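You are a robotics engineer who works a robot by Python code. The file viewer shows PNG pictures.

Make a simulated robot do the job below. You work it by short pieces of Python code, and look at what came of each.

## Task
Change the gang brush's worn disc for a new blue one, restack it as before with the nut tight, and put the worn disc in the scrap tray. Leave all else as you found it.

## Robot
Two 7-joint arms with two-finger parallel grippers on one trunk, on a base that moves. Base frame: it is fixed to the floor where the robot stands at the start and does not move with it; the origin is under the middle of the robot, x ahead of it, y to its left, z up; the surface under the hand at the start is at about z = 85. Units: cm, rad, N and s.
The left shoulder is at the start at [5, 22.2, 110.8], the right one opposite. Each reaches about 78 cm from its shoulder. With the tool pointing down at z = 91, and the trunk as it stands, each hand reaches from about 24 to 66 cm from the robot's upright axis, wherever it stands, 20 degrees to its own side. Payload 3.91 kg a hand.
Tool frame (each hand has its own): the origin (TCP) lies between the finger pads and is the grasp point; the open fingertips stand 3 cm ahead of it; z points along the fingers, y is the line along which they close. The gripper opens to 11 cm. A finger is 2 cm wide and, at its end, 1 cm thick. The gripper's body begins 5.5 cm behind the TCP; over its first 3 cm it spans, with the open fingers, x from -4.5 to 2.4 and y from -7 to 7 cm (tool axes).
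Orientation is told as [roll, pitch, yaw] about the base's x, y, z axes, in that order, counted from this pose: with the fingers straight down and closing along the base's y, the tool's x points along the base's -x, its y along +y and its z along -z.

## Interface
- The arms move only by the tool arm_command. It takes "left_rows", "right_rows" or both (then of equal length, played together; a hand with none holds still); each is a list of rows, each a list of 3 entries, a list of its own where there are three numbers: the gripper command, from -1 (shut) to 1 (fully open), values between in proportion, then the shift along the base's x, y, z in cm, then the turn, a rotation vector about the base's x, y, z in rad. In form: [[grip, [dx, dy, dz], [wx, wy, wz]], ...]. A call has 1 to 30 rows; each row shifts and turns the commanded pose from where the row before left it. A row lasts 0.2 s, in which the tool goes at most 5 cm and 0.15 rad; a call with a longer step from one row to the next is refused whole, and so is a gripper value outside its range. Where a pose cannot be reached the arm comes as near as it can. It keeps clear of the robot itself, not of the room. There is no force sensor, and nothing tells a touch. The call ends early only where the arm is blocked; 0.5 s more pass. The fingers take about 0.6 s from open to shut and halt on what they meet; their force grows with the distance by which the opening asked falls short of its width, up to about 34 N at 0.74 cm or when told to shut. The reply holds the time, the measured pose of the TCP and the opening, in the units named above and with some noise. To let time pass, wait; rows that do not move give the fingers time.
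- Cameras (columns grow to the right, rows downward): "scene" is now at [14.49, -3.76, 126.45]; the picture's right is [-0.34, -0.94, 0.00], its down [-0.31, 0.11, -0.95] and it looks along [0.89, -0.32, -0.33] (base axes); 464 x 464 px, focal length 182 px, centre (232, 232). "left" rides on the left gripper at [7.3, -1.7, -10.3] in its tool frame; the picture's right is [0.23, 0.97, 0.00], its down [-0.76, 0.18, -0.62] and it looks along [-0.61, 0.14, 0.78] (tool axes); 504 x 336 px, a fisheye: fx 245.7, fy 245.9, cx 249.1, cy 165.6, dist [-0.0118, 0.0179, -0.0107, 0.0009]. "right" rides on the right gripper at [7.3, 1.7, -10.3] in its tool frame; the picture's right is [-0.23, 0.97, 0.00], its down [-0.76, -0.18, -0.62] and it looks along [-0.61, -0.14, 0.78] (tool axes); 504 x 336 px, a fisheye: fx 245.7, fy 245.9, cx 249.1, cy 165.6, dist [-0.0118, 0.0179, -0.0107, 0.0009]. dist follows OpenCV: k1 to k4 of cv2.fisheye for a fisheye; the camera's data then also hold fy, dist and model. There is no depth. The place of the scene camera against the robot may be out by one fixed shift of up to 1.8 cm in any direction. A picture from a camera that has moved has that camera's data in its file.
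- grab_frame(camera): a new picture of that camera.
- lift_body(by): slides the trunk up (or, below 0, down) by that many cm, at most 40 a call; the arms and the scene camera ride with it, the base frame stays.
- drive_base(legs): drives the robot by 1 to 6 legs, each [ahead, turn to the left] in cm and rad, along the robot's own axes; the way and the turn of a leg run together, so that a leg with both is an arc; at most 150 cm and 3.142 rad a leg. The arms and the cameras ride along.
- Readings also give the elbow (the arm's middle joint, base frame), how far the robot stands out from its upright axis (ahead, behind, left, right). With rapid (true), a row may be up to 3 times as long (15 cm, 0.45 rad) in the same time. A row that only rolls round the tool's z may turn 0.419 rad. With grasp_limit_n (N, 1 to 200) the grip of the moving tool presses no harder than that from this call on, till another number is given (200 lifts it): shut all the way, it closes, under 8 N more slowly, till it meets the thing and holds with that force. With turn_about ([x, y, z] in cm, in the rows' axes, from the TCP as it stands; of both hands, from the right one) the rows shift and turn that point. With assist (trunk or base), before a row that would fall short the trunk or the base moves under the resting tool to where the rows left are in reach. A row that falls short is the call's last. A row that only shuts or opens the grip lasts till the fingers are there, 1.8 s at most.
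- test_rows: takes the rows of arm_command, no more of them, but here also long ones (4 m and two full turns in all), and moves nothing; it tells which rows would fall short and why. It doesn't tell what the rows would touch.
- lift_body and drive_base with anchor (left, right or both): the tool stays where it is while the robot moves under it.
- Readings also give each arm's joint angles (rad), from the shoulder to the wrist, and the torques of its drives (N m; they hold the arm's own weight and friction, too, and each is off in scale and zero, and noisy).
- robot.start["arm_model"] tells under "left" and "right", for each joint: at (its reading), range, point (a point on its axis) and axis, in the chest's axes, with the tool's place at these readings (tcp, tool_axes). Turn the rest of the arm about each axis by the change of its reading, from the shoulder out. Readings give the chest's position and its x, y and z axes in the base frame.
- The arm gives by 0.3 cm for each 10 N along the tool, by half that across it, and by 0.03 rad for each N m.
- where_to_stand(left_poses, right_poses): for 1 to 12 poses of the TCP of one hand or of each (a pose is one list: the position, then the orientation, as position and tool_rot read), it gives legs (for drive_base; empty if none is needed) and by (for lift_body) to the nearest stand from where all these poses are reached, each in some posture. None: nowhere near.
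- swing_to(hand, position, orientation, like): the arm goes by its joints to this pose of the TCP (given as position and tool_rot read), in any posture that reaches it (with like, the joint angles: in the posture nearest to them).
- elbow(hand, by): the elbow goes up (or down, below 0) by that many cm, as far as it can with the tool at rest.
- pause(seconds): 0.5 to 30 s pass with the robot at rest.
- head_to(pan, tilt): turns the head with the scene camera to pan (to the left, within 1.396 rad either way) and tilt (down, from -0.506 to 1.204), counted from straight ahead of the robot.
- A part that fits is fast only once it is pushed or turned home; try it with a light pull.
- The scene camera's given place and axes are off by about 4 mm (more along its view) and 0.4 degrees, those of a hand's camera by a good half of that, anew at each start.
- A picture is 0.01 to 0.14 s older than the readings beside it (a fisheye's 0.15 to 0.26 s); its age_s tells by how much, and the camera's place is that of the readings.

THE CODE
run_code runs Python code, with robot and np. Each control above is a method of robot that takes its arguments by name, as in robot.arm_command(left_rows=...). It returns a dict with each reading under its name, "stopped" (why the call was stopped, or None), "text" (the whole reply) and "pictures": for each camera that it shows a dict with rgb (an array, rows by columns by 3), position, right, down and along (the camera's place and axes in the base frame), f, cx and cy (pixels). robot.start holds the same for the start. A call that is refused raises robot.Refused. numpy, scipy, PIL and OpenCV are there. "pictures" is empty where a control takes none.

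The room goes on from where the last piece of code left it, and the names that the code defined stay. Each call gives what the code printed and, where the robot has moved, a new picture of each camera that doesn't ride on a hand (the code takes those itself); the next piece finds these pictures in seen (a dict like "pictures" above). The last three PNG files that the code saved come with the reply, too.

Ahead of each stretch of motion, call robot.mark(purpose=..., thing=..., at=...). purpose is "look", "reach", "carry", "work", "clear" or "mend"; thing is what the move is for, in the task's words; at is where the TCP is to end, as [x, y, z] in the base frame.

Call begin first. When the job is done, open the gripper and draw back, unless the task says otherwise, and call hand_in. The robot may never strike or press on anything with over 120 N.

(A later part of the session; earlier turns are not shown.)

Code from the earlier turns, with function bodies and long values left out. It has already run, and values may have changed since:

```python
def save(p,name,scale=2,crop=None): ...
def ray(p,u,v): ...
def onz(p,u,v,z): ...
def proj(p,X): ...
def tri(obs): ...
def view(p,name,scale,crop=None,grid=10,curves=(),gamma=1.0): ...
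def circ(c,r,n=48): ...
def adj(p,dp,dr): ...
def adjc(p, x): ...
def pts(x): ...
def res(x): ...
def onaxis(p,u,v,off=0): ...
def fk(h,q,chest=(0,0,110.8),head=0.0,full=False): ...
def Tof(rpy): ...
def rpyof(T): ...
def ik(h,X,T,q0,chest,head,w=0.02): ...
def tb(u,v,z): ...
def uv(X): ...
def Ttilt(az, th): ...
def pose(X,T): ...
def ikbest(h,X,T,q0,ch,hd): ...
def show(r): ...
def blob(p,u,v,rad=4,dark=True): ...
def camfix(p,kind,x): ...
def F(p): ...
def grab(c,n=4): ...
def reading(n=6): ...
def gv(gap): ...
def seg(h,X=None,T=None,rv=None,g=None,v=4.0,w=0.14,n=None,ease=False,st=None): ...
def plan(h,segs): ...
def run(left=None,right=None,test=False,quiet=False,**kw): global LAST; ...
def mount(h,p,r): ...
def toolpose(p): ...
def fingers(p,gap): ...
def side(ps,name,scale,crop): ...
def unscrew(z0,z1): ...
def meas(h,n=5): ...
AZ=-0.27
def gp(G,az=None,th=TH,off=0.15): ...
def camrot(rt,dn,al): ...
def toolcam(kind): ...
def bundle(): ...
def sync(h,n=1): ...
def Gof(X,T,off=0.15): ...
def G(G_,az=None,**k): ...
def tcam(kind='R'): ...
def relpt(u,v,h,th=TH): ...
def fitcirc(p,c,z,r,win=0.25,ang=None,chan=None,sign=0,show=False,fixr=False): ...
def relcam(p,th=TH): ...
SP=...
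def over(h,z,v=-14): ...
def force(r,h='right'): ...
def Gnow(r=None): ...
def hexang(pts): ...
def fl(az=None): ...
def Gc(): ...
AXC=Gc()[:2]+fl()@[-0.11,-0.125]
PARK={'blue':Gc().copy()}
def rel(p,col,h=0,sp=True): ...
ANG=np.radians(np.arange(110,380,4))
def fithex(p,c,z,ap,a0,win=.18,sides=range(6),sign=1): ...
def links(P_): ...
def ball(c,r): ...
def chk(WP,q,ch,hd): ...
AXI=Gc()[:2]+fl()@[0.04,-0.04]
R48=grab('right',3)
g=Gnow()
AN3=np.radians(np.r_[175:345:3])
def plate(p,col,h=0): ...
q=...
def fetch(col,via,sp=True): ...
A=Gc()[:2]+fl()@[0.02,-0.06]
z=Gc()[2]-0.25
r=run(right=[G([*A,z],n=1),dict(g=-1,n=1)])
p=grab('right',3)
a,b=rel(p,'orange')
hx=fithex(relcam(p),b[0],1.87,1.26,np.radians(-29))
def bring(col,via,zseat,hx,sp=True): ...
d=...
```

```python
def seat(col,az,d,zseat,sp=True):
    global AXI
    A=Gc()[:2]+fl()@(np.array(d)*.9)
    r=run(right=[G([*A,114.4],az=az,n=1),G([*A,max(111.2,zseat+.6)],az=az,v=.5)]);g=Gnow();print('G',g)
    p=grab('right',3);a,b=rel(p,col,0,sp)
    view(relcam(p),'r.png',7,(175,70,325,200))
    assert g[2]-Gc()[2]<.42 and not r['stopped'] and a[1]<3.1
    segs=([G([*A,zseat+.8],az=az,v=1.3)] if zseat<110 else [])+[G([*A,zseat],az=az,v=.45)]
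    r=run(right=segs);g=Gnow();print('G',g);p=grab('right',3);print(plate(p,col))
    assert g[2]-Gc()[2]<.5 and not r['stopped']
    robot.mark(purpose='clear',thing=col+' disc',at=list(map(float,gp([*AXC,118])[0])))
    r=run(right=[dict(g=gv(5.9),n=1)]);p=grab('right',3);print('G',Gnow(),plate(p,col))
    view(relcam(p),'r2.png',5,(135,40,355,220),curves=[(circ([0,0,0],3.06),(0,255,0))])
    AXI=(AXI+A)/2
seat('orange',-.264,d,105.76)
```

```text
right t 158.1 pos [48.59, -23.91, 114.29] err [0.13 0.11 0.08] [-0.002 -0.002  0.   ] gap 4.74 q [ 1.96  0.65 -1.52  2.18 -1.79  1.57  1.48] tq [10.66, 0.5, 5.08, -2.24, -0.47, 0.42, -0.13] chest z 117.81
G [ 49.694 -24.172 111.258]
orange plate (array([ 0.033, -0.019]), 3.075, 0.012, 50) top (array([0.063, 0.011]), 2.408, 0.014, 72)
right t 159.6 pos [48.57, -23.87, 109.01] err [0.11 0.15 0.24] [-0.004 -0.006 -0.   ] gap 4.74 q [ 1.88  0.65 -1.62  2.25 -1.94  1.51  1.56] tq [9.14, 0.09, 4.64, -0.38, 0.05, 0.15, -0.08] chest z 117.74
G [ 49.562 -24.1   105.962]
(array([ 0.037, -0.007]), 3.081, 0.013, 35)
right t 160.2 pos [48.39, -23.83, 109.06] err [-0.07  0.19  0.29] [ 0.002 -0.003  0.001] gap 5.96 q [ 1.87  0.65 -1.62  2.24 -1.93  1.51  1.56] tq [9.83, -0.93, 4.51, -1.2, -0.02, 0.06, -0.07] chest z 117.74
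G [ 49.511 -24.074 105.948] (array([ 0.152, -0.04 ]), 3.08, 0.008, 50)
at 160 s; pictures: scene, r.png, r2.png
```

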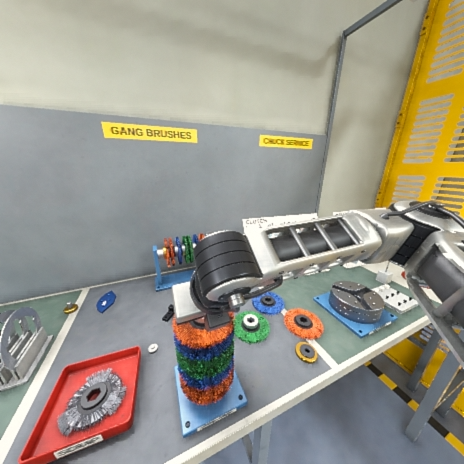

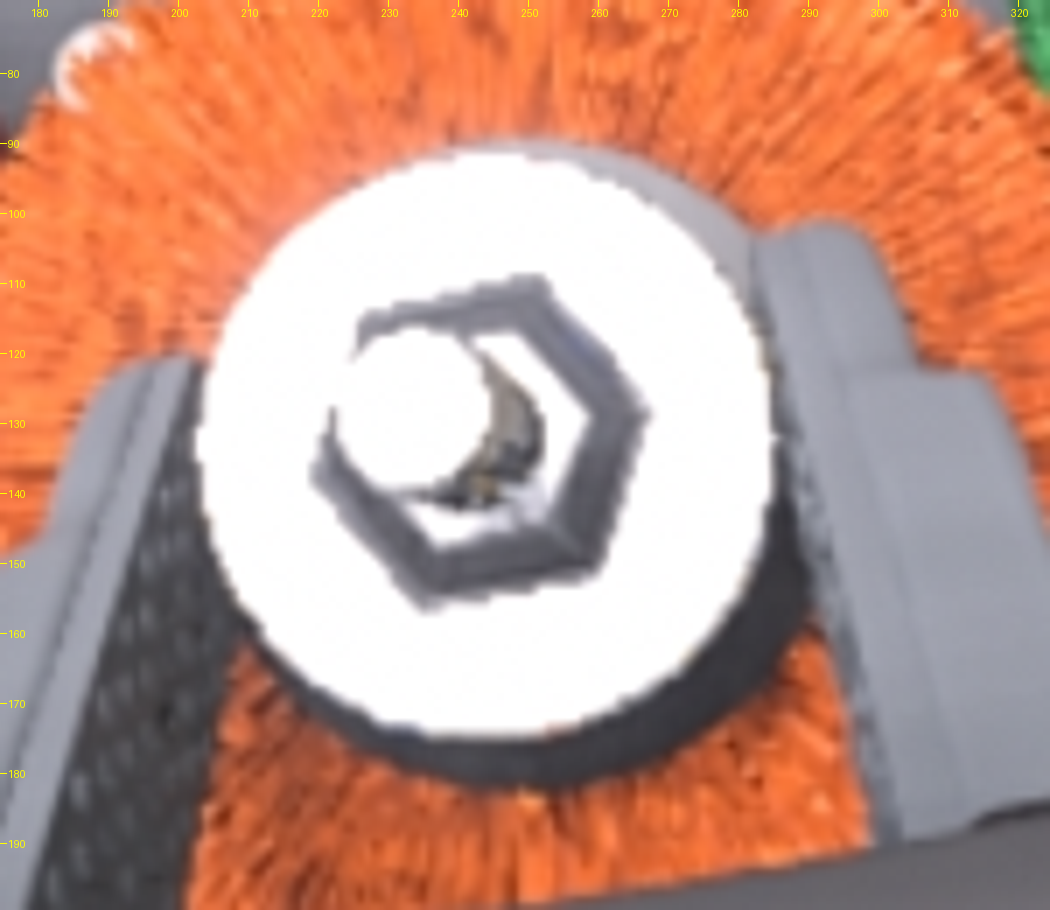

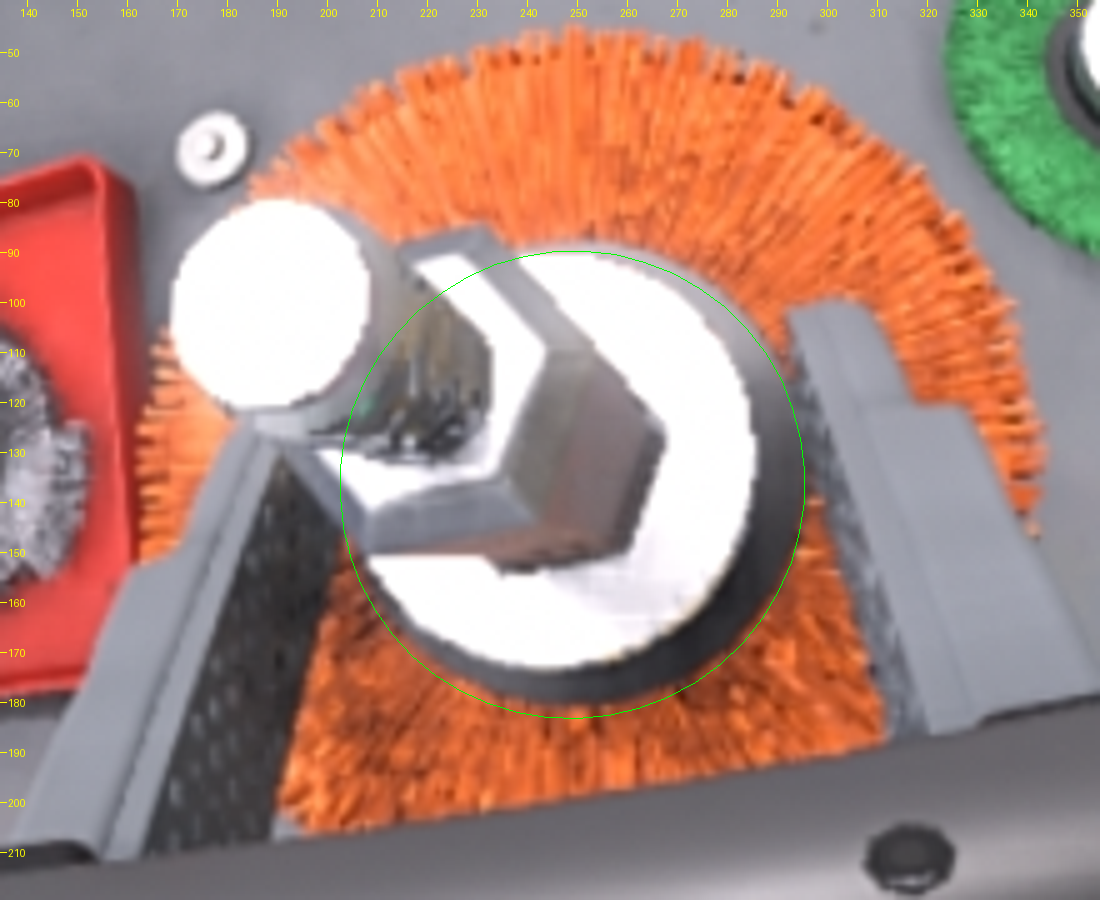

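```python
def fetch(col,via,sp=True):
    P=PARK[col][:2];zp=85.75;zs=88.1 if sp else 87.2
    robot.mark(purpose='reach',thing=col+' disc'+(' with its spacer' if sp else ''),at=list(map(float,gp([*P,zp])[0])))
    g0=Gc()
    segs=[G([*g0[:2],g0[2]+2.2],v=1.2),G([*g0[:2],117.8],v=3.5)]+[G([*tb(u,v,0)[:2],z],v=4.8) for u,v,z in via]+[G([*P,91.5],v=4.8),G([*P,zs],v=2,ease=True)]
    t=run(right=segs,test=True);assert 'every row' in t['text']
    r=run(right=segs);assert not r['stopped']
    p=grab('right',3);print('G',Gnow());a,b=rel(p,col,zp-zs,sp)
    assert np.abs(a[0]).max()<.5
    A=Gc()[:2]+fl()@((a[0]+[0,.02])*.9)
    hh=(15.6+zs-zp)*(3.06/a[1]-1);print('plate lower than thought by',hh)
    r=run(right=[G([*A,zp-np.clip(hh,-.25,.3)*.75-.03],v=1.0,ease=True)])
    p=grab('right',3);print('G',Gnow());a,b=rel(p,col,0,sp);hx=None
    ok=np.abs(a[0]+[0,.02]).max()<0.17 and a[1]>3.04
    if ok:
        r=run(right=[dict(g=-1,n=1)]);p=grab('right',3);print('G',Gnow());a,b=rel(p,col,0,sp)
        hx=fithex(relcam(p),b[0],1.87 if sp else .65,1.26,np.radians(-29));print(hx)
        ok=4.55<r['right_finger_gap']<4.9
    view(relcam(p),'r0.png',7,(175,70,325,200),gamma=.8)
    return ok,hx
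ok,hx=fetch('green',[(2.5,-9,117.3),(8,-16.5,107)])
if ok:
    hx=(hx[0],hx[1],(hx[2]-29.6)/2)
    az,d=bring('green',[(9.5,-17,106),(3.5,-12.2,118.8)],108.8,hx);print(az,d)
```

```text
17 rows: every row is in reach
right t 164.1 pos [54.92, -43.51, 91.33] err [0.   0.18 0.22] [-0.001  0.001 -0.   ] gap 5.91 q [ 1.41  0.98 -1.75  1.8  -2.3   0.91  1.07] tq [12.13, 0.94, 6.09, 0.56, -0.3, -0.18, -0.08] chest z 118.09
G [ 55.982 -43.716  88.253]
green plate (array([ 0.089, -0.269]), 3.081, 0.01, 66) top (array([ 0.102, -0.25 ]), 2.407, 0.013, 72)
plate lower than thought by -0.12234664070106951
right t 165.1 pos [54.99, -43.71, 88.99] err [0.06 0.22 0.17] [-0.001  0.001 -0.   ] gap 5.91 q [ 1.36  0.96 -1.75  1.75 -2.34  0.86  1.08] tq [11.49, 1.24, 5.85, 0.66, -0.43, -0.34, -0.02] chest z 118.09
G [ 56.097 -43.987  85.912]
green plate (array([-0.164,  0.012]), 3.025, 0.009, 66) top (array([-0.167,  0.034]), 2.362, 0.01, 72)
at 165 s; pictures: scene, r0.png
```

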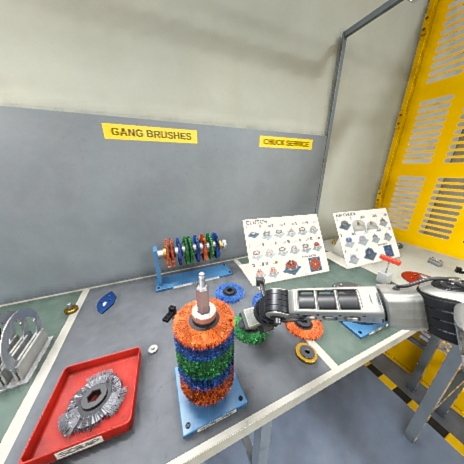

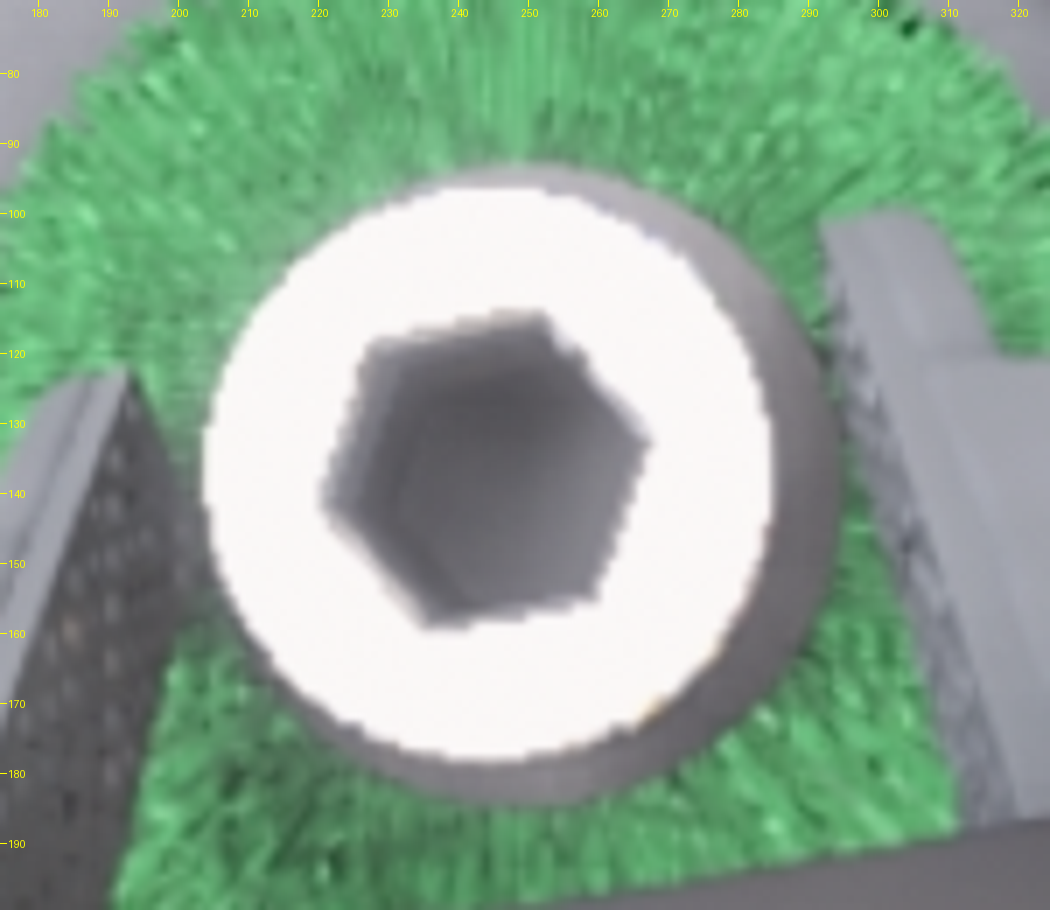

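```python
A=Gc()[:2]+fl()@[-0.16,0.02];z=Gc()[2]-0.2
r=run(right=[G([*A,z],n=1),dict(g=-1,n=1)])
p=grab('right',3);print('G',Gnow());a,b=rel(p,'green');hx=fithex(relcam(p),b[0],1.87,1.26,np.radians(-29));print(hx)
if 4.55<r['right_finger_gap']<4.9 and a[1]>3.045:
    hx=(b[0],hx[1],(hx[2]-29.6)/2)
    az,d=bring('green',[(9.5,-17,106),(3.5,-12.2,118.8)],108.8,hx);print(az,d)
```

```text
right t 166.2 pos [54.95, -43.82, 88.92] err [0.16 0.05 0.3 ] [-0.003 -0.    -0.   ] gap 4.72 q [ 1.36  0.96 -1.75  1.76 -2.35  0.86  1.09] tq [10.01, 1.39, 4.97, 0.54, -0.19, -0.1, -0.06] chest z 118.1
G [ 56.002 -44.071  85.895]
green plate (array([-0.041, -0.019]), 3.07, 0.007, 48) top (array([-0.029,  0.004]), 2.401, 0.012, 72)
(array([-0.015, -0.008]), 1.237, -30.16, 0.024, 90)
19 rows: every row is in reach
right t 170.5 pos [48.73, -23.78, 117.67] err [0.16 0.19 0.06] [-0.003 -0.     0.002] gap 4.72 q [ 2.04  0.64 -1.49  2.11 -1.69  1.59  1.42] tq [10.98, -0.16, 5.64, -2.87, -0.61, -0.07, -0.09] chest z 117.79
G [ 49.813 -24.105 114.642]
green plate (array([-0.036, -0.016]), 3.069, 0.008, 48) top (array([-0.026,  0.012]), 2.402, 0.013, 71)
(array([-0.005,  0.015]), 1.239, -29.55, 0.017, 90)
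stud (array([0.007, 0.028]), 0.537, 0.012, 72)
-0.26511307809441587 [0.038 0.03 ]
at 170 s; pictures: scene, r.png
```

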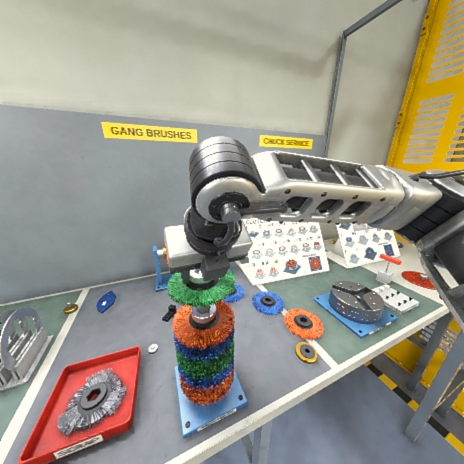

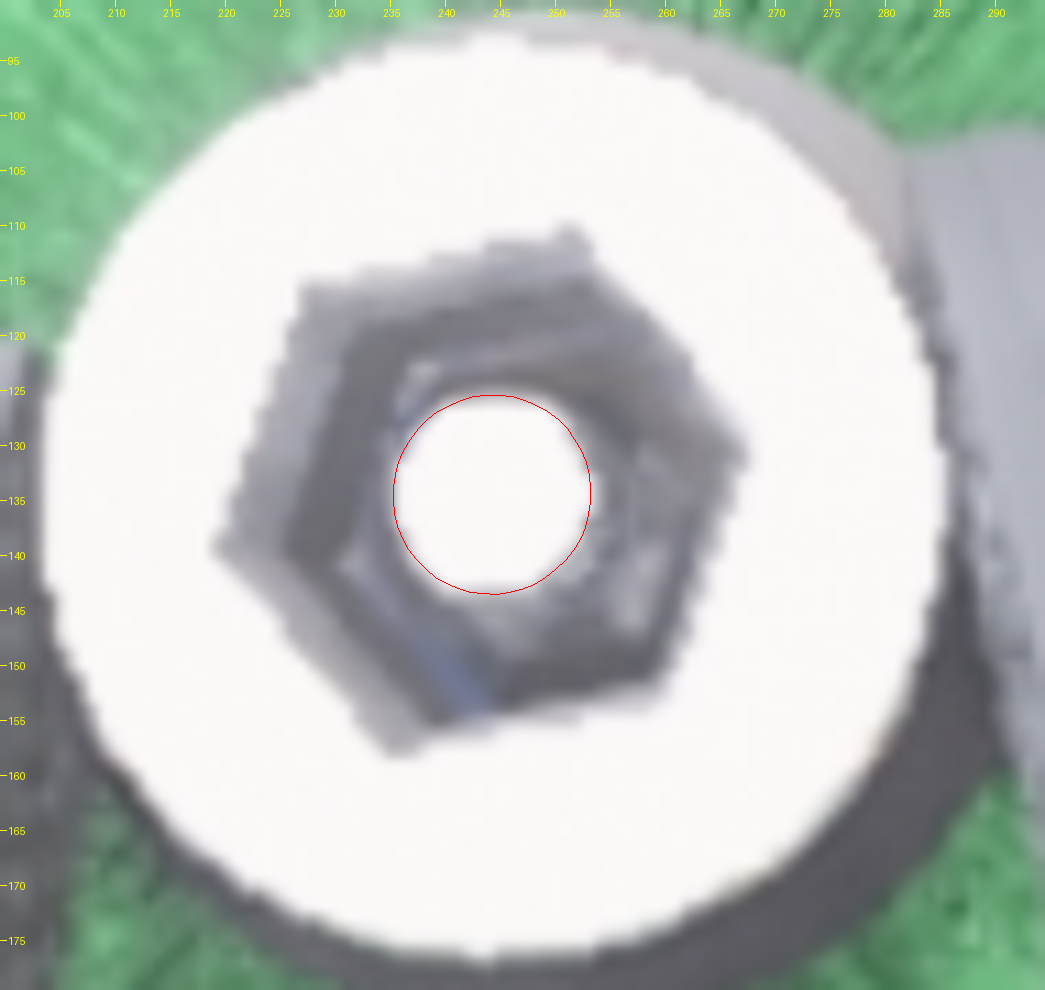

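```python
seat('green',-.268,d,108.78)
PARK['blue'][2]=85.8
ok,hx=fetch('blue',[(3.5,-10,117.3),(10,-20,106)],sp=False);print(ok,hx)
```

```text
right t 172.3 pos [48.8, -23.91, 114.32] err [0.19 0.04 0.11] [-0.003  0.003  0.003] gap 4.72 q [ 1.97  0.64 -1.54  2.17 -1.78  1.56  1.48] tq [10.96, 0.23, 5.89, -2.28, -0.78, -0.13, -0.05] chest z 117.79
G [ 49.815 -24.163 111.22 ]
green plate (array([-0.036, -0.013]), 3.074, 0.01, 48) top (array([-0.025,  0.009]), 2.404, 0.012, 71)
right t 173.4 pos [48.75, -23.79, 112.04] err [0.14 0.16 0.25] [-0.002 -0.002  0.003] gap 4.72 q [ 1.95  0.65 -1.58  2.2  -1.83  1.52  1.52] tq [9.07, -0.41, 5.12, -1.37, -0.26, -0.25, -0.13] chest z 117.68
G [ 49.806 -24.092 108.925]
(array([-0.036, -0.004]), 3.078, 0.01, 34)
right t 174.0 pos [48.74, -23.78, 112.02] err [0.13 0.17 0.23] [-0.003 -0.003  0.001] gap 5.93 q [ 1.94  0.65 -1.58  2.21 -1.84  1.52  1.52] tq [9.37, -1.03, 4.45, -1.86, -0.2, -0.02, -0.12] chest z 117.68
G [ 49.795 -24.081 108.902] (array([-0.029, -0.025]), 3.08, 0.009, 49)
19 rows: every row is in reach
right t 178.1 pos [58.71, -56.54, 90.4] err [-0.09  0.1   0.19] [-0.001 -0.001 -0.001] gap 5.96 q [ 1.39  0.94 -1.7   1.28 -1.87  0.69  0.46] tq [13.0, 1.49, 5.51, -0.39, -0.17, -0.54, -0.04] chest z 117.68
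G [ 59.838 -56.739  87.315]
blue plate (array([ 0.266, -0.157]), 3.006, 0.007, 70) top (array([ 0.282, -0.136]), 2.296, 0.011, 72)
plate lower than thought by 0.3062874251497011
right t 179.1 pos [58.99, -56.75, 88.93] err [-0.    0.07  0.42] [ 0.    -0.002 -0.001] gap 5.91 q [ 1.38  0.91 -1.73  1.23 -1.86  0.64  0.45] tq [10.84, 0.9, 4.57, -0.7, 0.01, -0.37, -0.17] chest z 117.77
G [ 60.023 -56.992  85.863]
blue plate (array([-0.059,  0.045]), 3.067, 0.006, 68) top (array([-0.042,  0.076]), 2.352, 0.01, 72)
right t 180.1 pos [59.04, -56.71, 88.95] err [0.05 0.11 0.44] [-0.006 -0.    -0.004] gap 4.71 q [ 1.38  0.91 -1.73  1.23 -1.87  0.64  0.46] tq [10.88, 0.95, 4.35, -0.01, 0.23, -0.02, -0.06] chest z 117.76
G [ 60.089 -56.946  85.924]
blue plate (array([-0.072, -0.024]), 3.066, 0.008, 49) top (array([-0.054,  0.   ]), 2.349, 0.012, 72)
(array([-0.05 ,  0.003]), 1.283, -29.09, 0.006, 90)
True (array([-0.05 ,  0.003]), 1.283, -29.09, 0.006, 90)
at 180 s; pictures: scene, r.png, r2.png, r0.png
```

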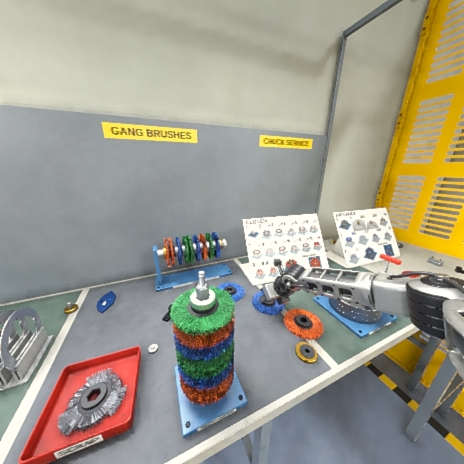

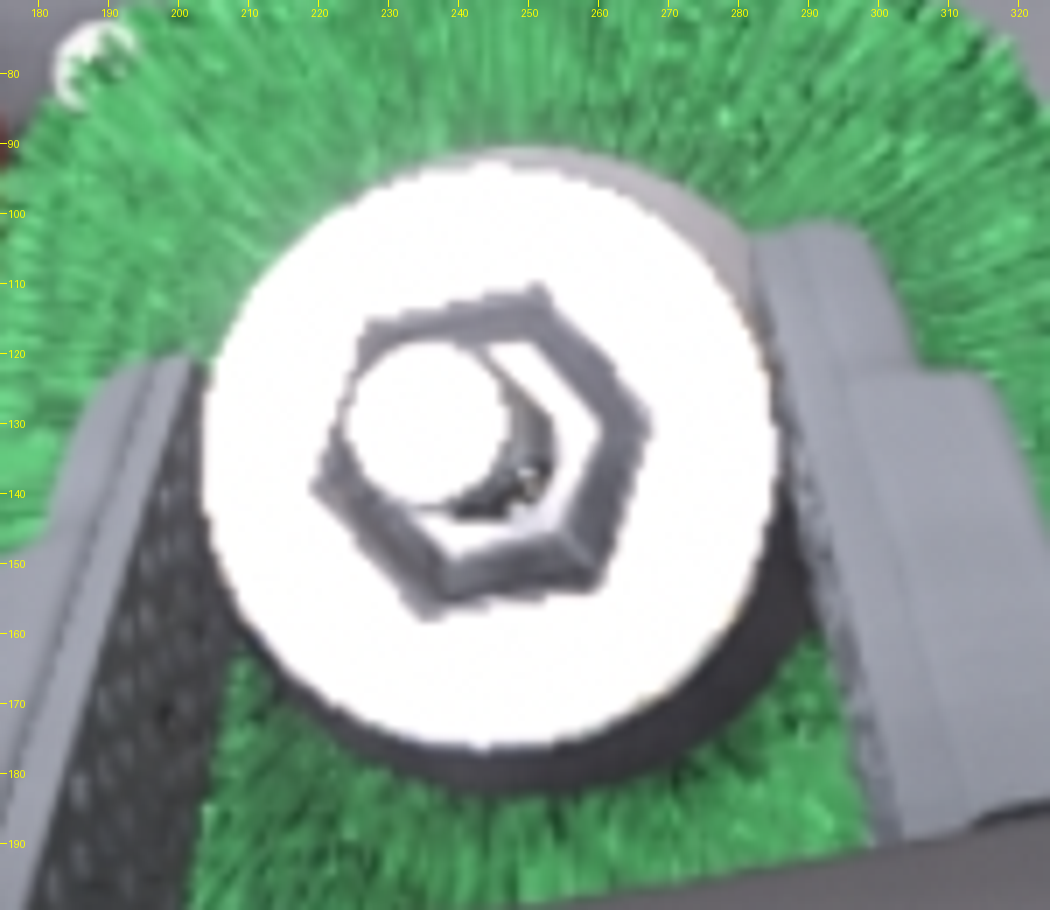

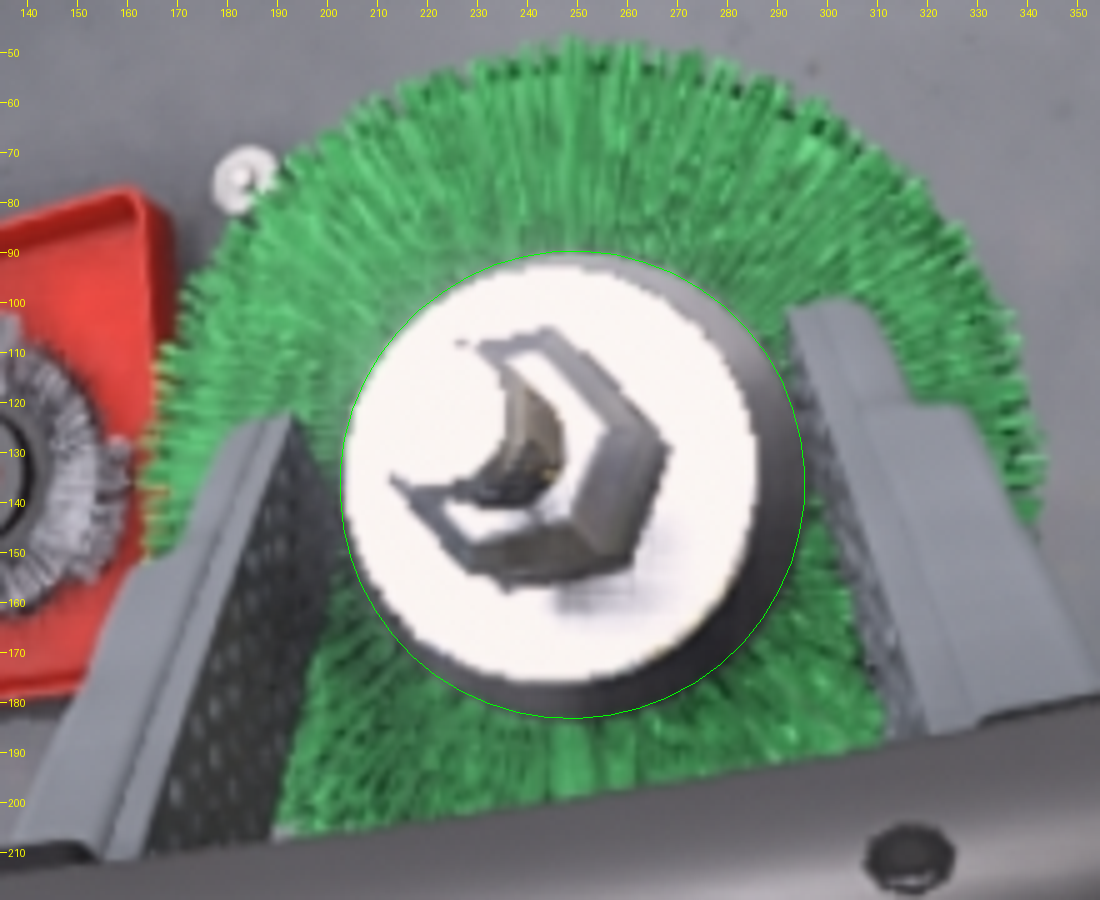

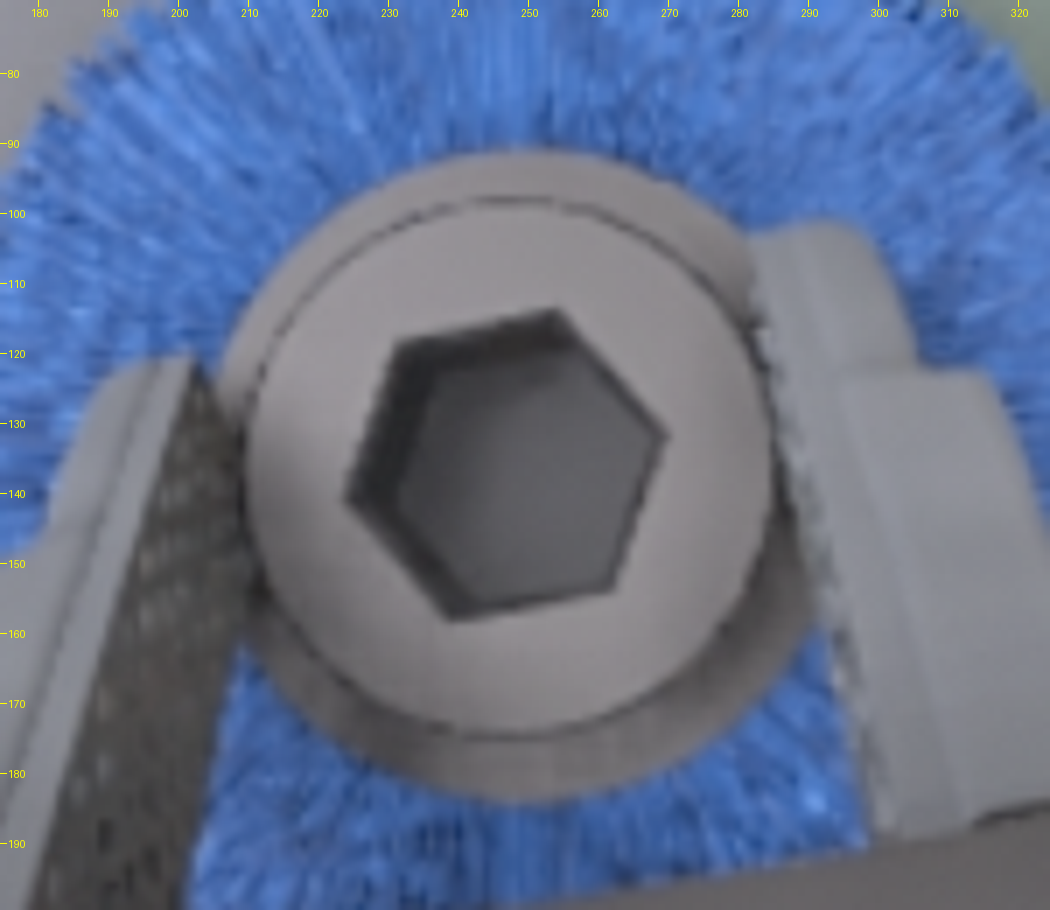

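```python
az,d=bring('blue',[(12,-22,106),(4.5,-12,118.8)],111.8,(hx[0],hx[1],-29.45),sp=False);print(az,d)
```

```text
19 rows: every row is in reach
right t 184.2 pos [48.94, -23.94, 117.93] err [0.29 0.02 0.32] [-0.002  0.004 -0.001] gap 4.71 q [ 2.05  0.63 -1.5   2.1  -1.68  1.59  1.42] tq [10.58, 0.22, 5.52, -2.73, -0.68, -0.14, -0.07] chest z 117.71
G [ 49.928 -24.179 114.824]
blue plate (array([-0.063, -0.022]), 3.065, 0.007, 49) top (array([-0.056, -0.001]), 2.361, 0.015, 72)
(array([-0.05 ,  0.005]), 1.284, -29.1, 0.006, 90)
stud (array([-0.162, -0.085]), 0.542, 0.017, 72)
-0.27261799387799157 [-0.102 -0.073]
at 184 s; pictures: scene, r.png
```

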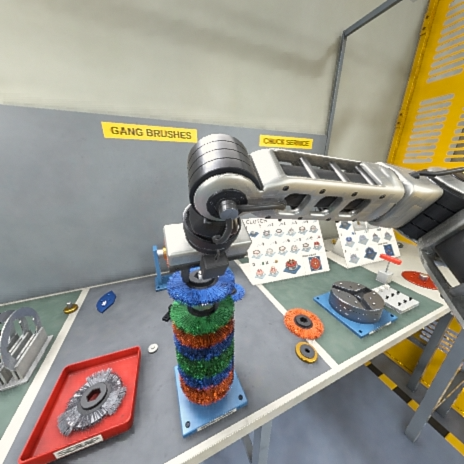

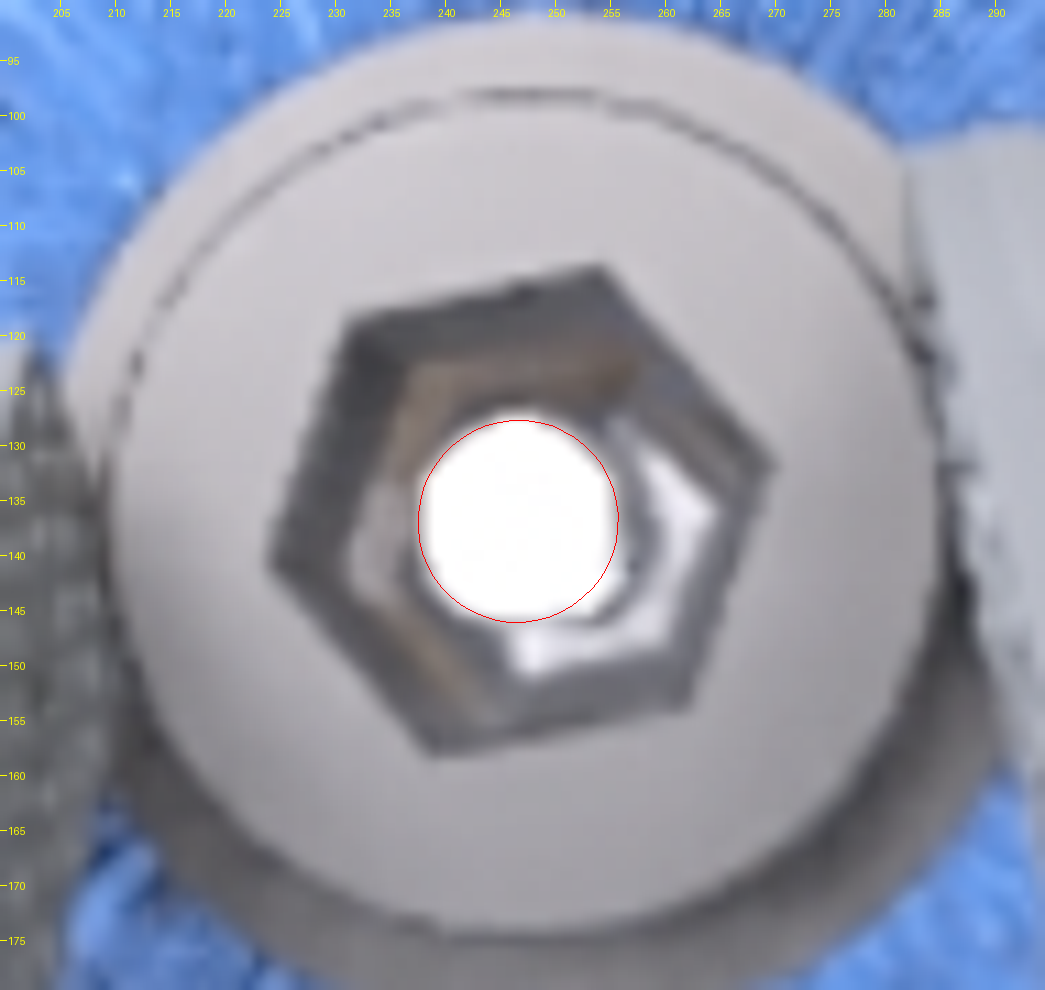

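```python
seat('blue',az,d,111.74,sp=False)
P=SP['flange']
robot.mark(purpose='reach',thing='flange and washer',at=list(map(float,gp([*P,85.1])[0])))
g0=Gc()
segs=[G([*g0[:2],113.2],v=1.2),G([*g0[:2],117.8],v=3.5),G([*tb(-1,-10,0)[:2],117.3],v=4.8,g=gv(7.2)),G([*tb(-2.5,-23,0)[:2],104],v=4.8),G([*P,90],v=4.8),G([*P,86.7],v=2,ease=True)]
r=run(right=segs)
p=grab('right',3);q=relcam(p);print('G',Gnow());h=.85-(86.7-85.05)
a=fitcirc(q,[0,0],h,2.85,win=.45);a=fitcirc(q,a[0],h,2.85,win=.2);b=fitcirc(q,a[0]+[-.24,0],h+.3,2.0,win=.2);print(a,b)
view(q,'r0.png',5,(150,60,350,220),curves=[(circ([*a[0],h],a[1]),(255,0,0)),(circ([*b[0],h+.3],b[1]),(255,0,0))])
```

```text
right t 185.8 pos [48.75, -23.89, 115.68] err [0.21 0.11 0.33] [-0.002 -0.001  0.001] gap 4.71 q [ 2.01  0.64 -1.53  2.15 -1.74  1.57  1.46] tq [9.91, -0.23, 5.21, -1.67, -0.22, 0.1, -0.03] chest z 117.71
G [ 49.763 -24.184 112.537]
blue plate (array([-0.064, -0.023]), 3.065, 0.006, 50) top (array([-0.057, -0.001]), 2.361, 0.015, 72)
right t 186.5 pos [48.73, -23.91, 115.11] err [0.19 0.09 0.36] [-0.001 -0.002  0.   ] gap 4.71 q [ 2.    0.64 -1.54  2.16 -1.76  1.56  1.48] tq [10.09, -0.28, 5.01, -1.68, 0.01, 0.12, -0.08] chest z 117.71
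G [ 49.766 -24.132 111.93 ]
(array([-0.062, -0.015]), 3.071, 0.005, 35)
right t 187.1 pos [48.55, -23.87, 114.98] err [0.01 0.13 0.23] [-0.001 -0.002  0.002] gap 5.93 q [ 2.    0.64 -1.54  2.17 -1.75  1.56  1.48] tq [10.57, -0.5, 5.33, -2.48, -0.43, -0.02, -0.1] chest z 117.71
G [ 49.658 -24.066 111.951] (array([ 0.049, -0.039]), 3.073, 0.008, 51)
right t 191.2 pos [38.69, -49.66, 89.98] err [0.08 0.02 0.27] [ 0.001 -0.    -0.001] gap 7.21 q [ 1.35  1.56 -1.84  2.16 -2.4   0.71  0.94] tq [5.21, 2.6, 5.16, 1.34, -0.33, -0.29, -0.07] chest z 117.93
G [ 39.693 -49.863  86.915]
(array([ 0.045, -0.195]), 2.809, 0.011, 72) (array([-0.179, -0.19 ]), 2.005, 0.01, 72)
at 191 s; pictures: scene, r.png, r2.png, r0.png
```

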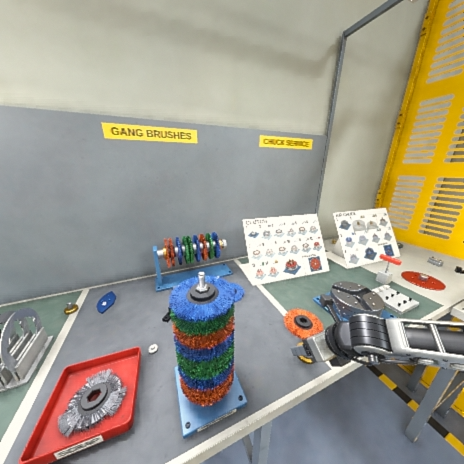

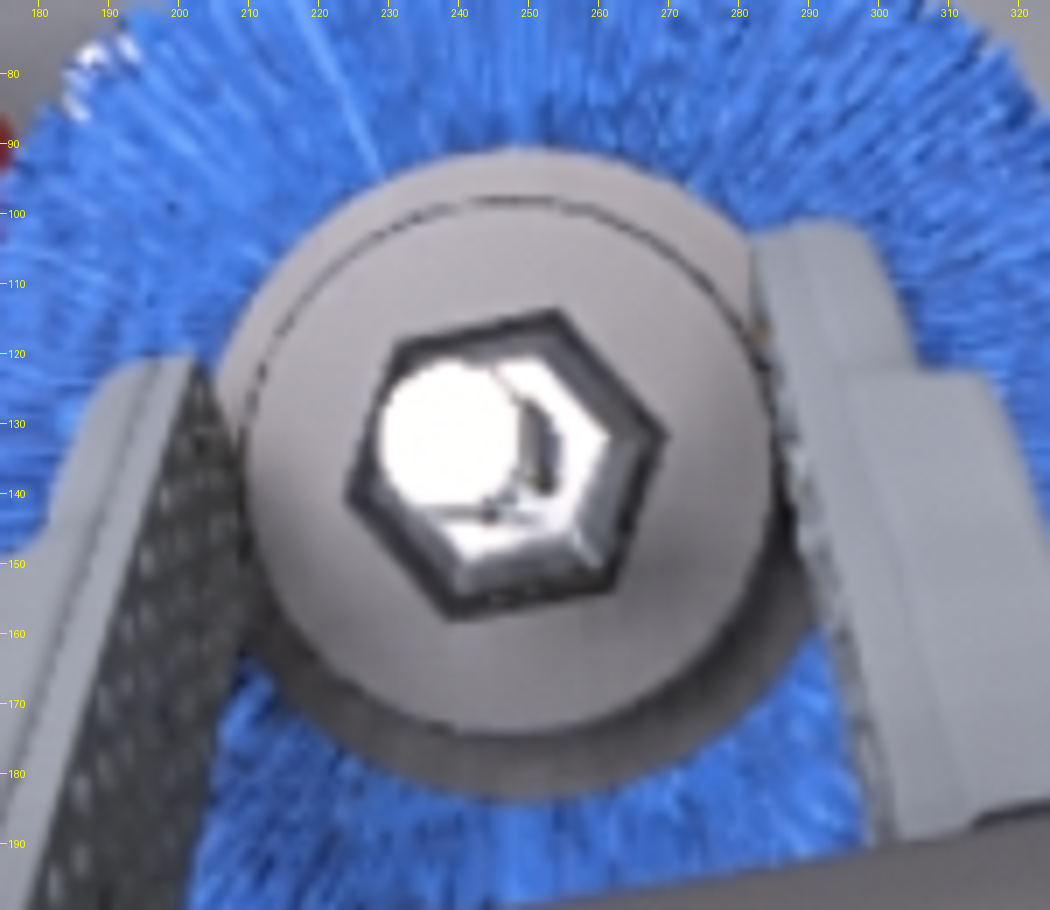

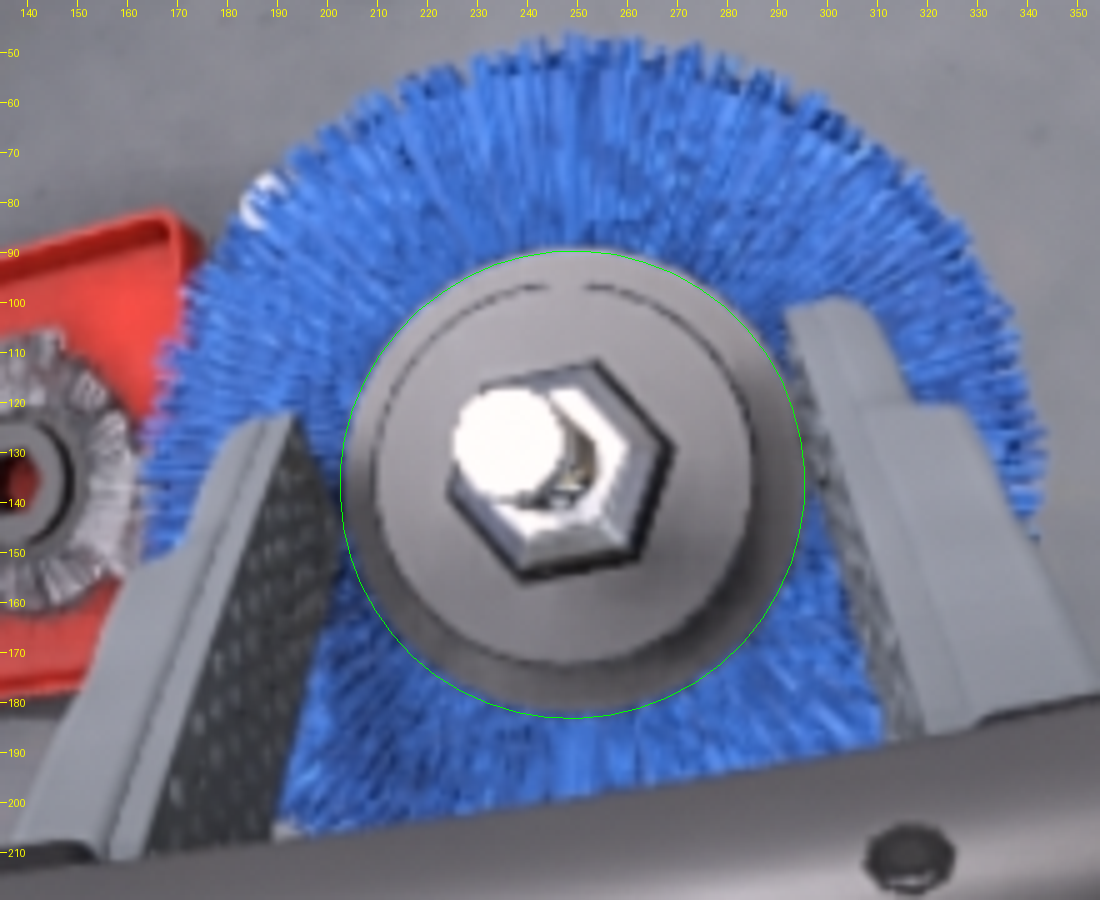

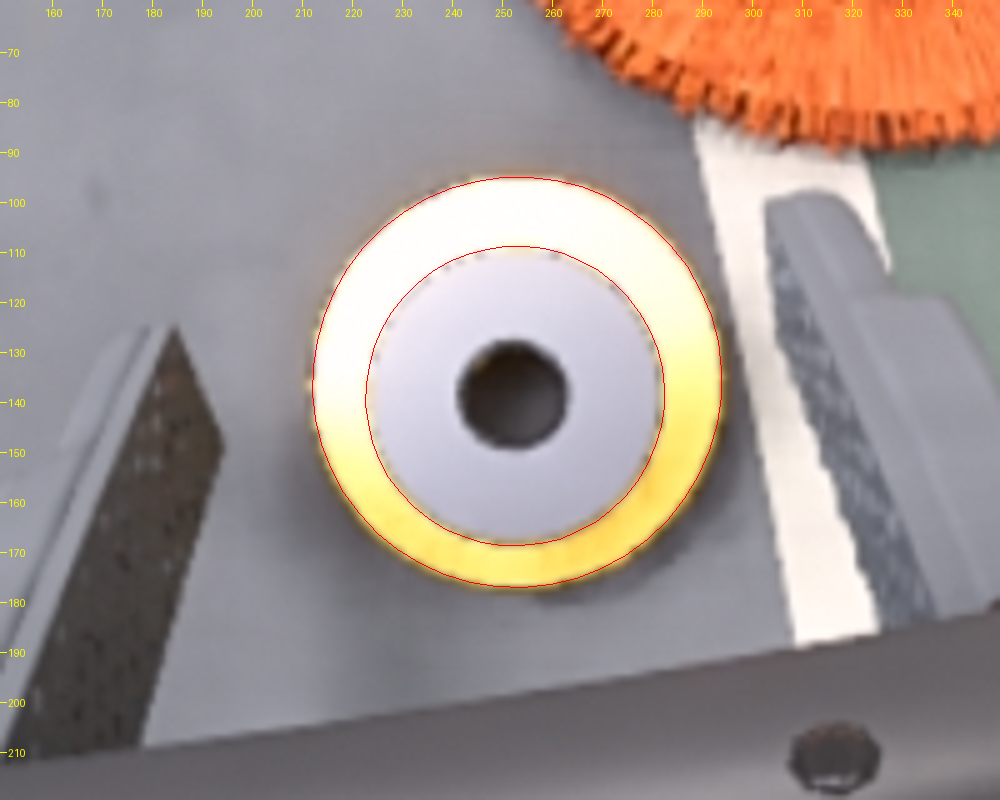

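```python
A=Gc()[:2]+fl()@[0.04,-0.16]
r=run(right=[G([*A,84.87],v=.9,ease=True)])
p=grab('right',3);q=relcam(p);a=fitcirc(q,[0,0],.85,2.85,win=.3);print('G',Gnow(),a)
assert np.abs(a[0]).max()<.15 and a[1]>2.82
r=run(right=[dict(g=-1,n=1)])
p=grab('right',3);q=relcam(p);a=fitcirc(q,[0,0],.85,2.85,win=.3);b=fitcirc(q,a[0]+[-.24,0],1.15,.74,win=.25);print('G',Gnow(),a,b)
assert 5.6<r['right_finger_gap']<5.95
robot.mark(purpose='carry',thing='flange and washer, onto the shaft',at=list(map(float,gp([*AXC,112.75])[0])))
AF=AXI-fl()@b[0]
segs=[G([*A,86],v=1.0),G([*tb(-2.8,-26,0)[:2],90],v=2.5),G([*tb(-2,-18,0)[:2],108],v=3.8),G([*tb(-1,-10,0)[:2],117.6],v=3.6),G([*tb(0,-2,0)[:2],118],v=2.8),G([*AF,117.6],n=2),G([*AF,116.0],v=.7,ease=True)]
r=run(right=segs)
p=grab('right',3);q=relcam(p);a=fitcirc(q,[0,0],.85,2.85,win=.3);b=fitcirc(q,a[0]+[-.24,0],1.15,.74,win=.25,chan=[1,1,1],sign=1);w=fitcirc(q,b[0],1.15,2.0,win=.2);print('G',Gnow(),a,b,w)
view(q,'r.png',11,(200,90,295,180),curves=[(circ([*b[0],1.15],b[1]),(255,0,0)),(circ([*b[0],-.05],.53),(0,255,0))],gamma=.7,grid=5)
```

```text
right t 192.4 pos [38.66, -49.69, 88.27] err [0.05 0.15 0.39] [ 0.001 -0.    -0.001] gap 7.21 q [ 1.31  1.53 -1.86  2.13 -2.48  0.67  1.  ] tq [5.69, 2.71, 4.92, 1.37, -0.31, -0.28, -0.02] chest z 117.93
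G [ 39.75  -49.951  85.145] (array([ 0.085, -0.08 ]), 2.85, 0.01, 72)
right t 193.4 pos [38.69, -49.65, 88.27] err [0.08 0.19 0.39] [ 0.001 -0.    -0.002] gap 5.75 q [ 1.31  1.53 -1.86  2.13 -2.48  0.67  1.  ] tq [5.46, 1.86, 5.31, 1.1, -0.22, -0.38, -0.08] chest z 117.93
G [ 39.783 -49.912  85.145] (array([ 0.092, -0.014]), 2.848, 0.01, 72) (array([-0.145, -0.026]), 0.752, 0.007, 72)
right t 198.5 pos [48.85, -24.03, 119.14] err [ 0.15 -0.04  0.13] [-0.002  0.001 -0.005] gap 5.75 q [ 1.98  0.62 -1.39  2.09 -1.7   1.67  1.4 ] tq [11.2, -0.48, 5.78, -2.65, -0.74, -0.02, -0.04] chest z 118.06
G [ 49.851 -24.17  116.09 ] (array([ 0.102, -0.017]), 2.846, 0.01, 72) (array([0.001, 0.002]), 0.766, 0.007, 72) (array([0.023, 0.007]), 2.03, 0.013, 72)
at 198 s; pictures: scene, r.png
```

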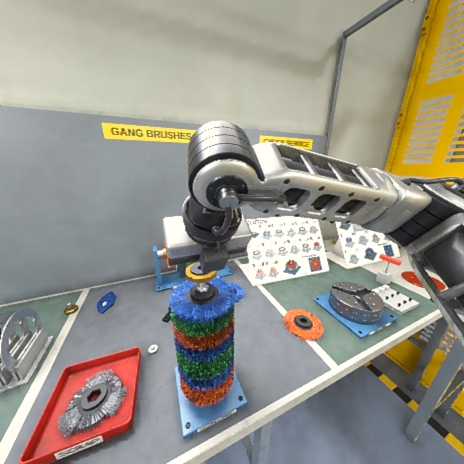

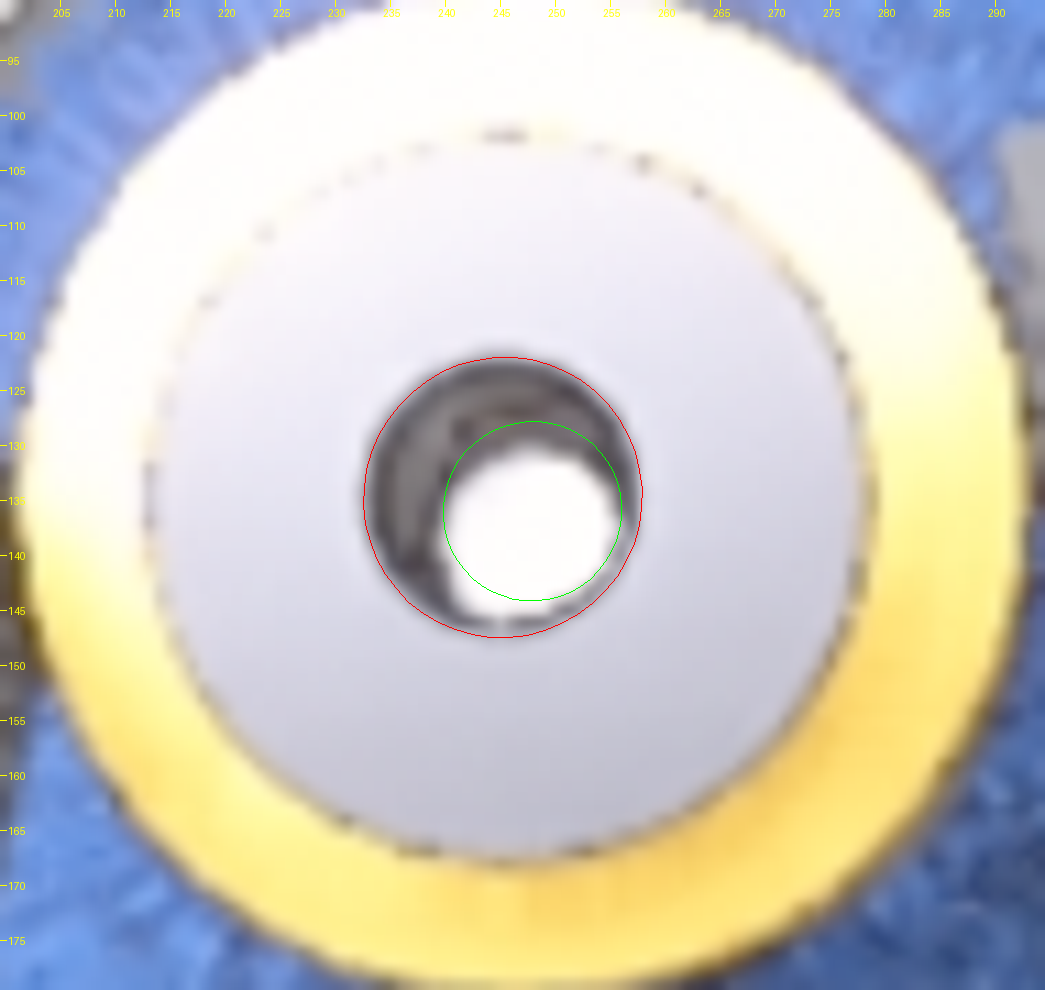

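```python
st=fitcirc(q,[-.17,0],-.05,.53,win=.15,ang=np.radians(np.arange(-70,130,5)),chan=[1,1,1],sign=-1,fixr=True);print(st)
A=Gc()[:2]+fl()@(st[0]-b[0]+[-.01,0])
r=run(right=[G([*A,115.85],n=1),G([*A,114.2],v=.45)])
p=grab('right',3);q=relcam(p);a=fitcirc(q,[0.1,0],.85,2.85,win=.2);w=fitcirc(q,b[0],1.15,2.02,win=.2);st=fitcirc(q,[0,0],1.75,.53,win=.15,chan=[1,1,1],sign=-1);print('G',Gnow(),a,w,st)
view(q,'r.png',9,(190,80,305,190),curves=[(circ([*w[0],1.15],w[1]),(255,0,0)),(circ([*st[0],1.75],.53),(0,255,0))],gamma=1.5,grid=5)
```

```text
(array([-0.184,  0.039]), 0.53, 0.009, 40)
right t 199.7 pos [48.63, -23.79, 117.55] err [0.11 0.11 0.34] [-0.002  0.001 -0.003] gap 5.75 q [ 1.95  0.62 -1.41  2.13 -1.74  1.66  1.44] tq [11.02, 0.07, 5.66, -2.4, -0.83, -0.16, -0.06] chest z 118.06
G [ 49.718 -24.086 114.433] (array([ 0.102, -0.015]), 2.851, 0.012, 72) (array([0.099, 0.002]), 2.024, 0.021, 70) (array([ 0.065, -0.088]), 0.544, 0.013, 72)
at 200 s; pictures: scene, r.png
```

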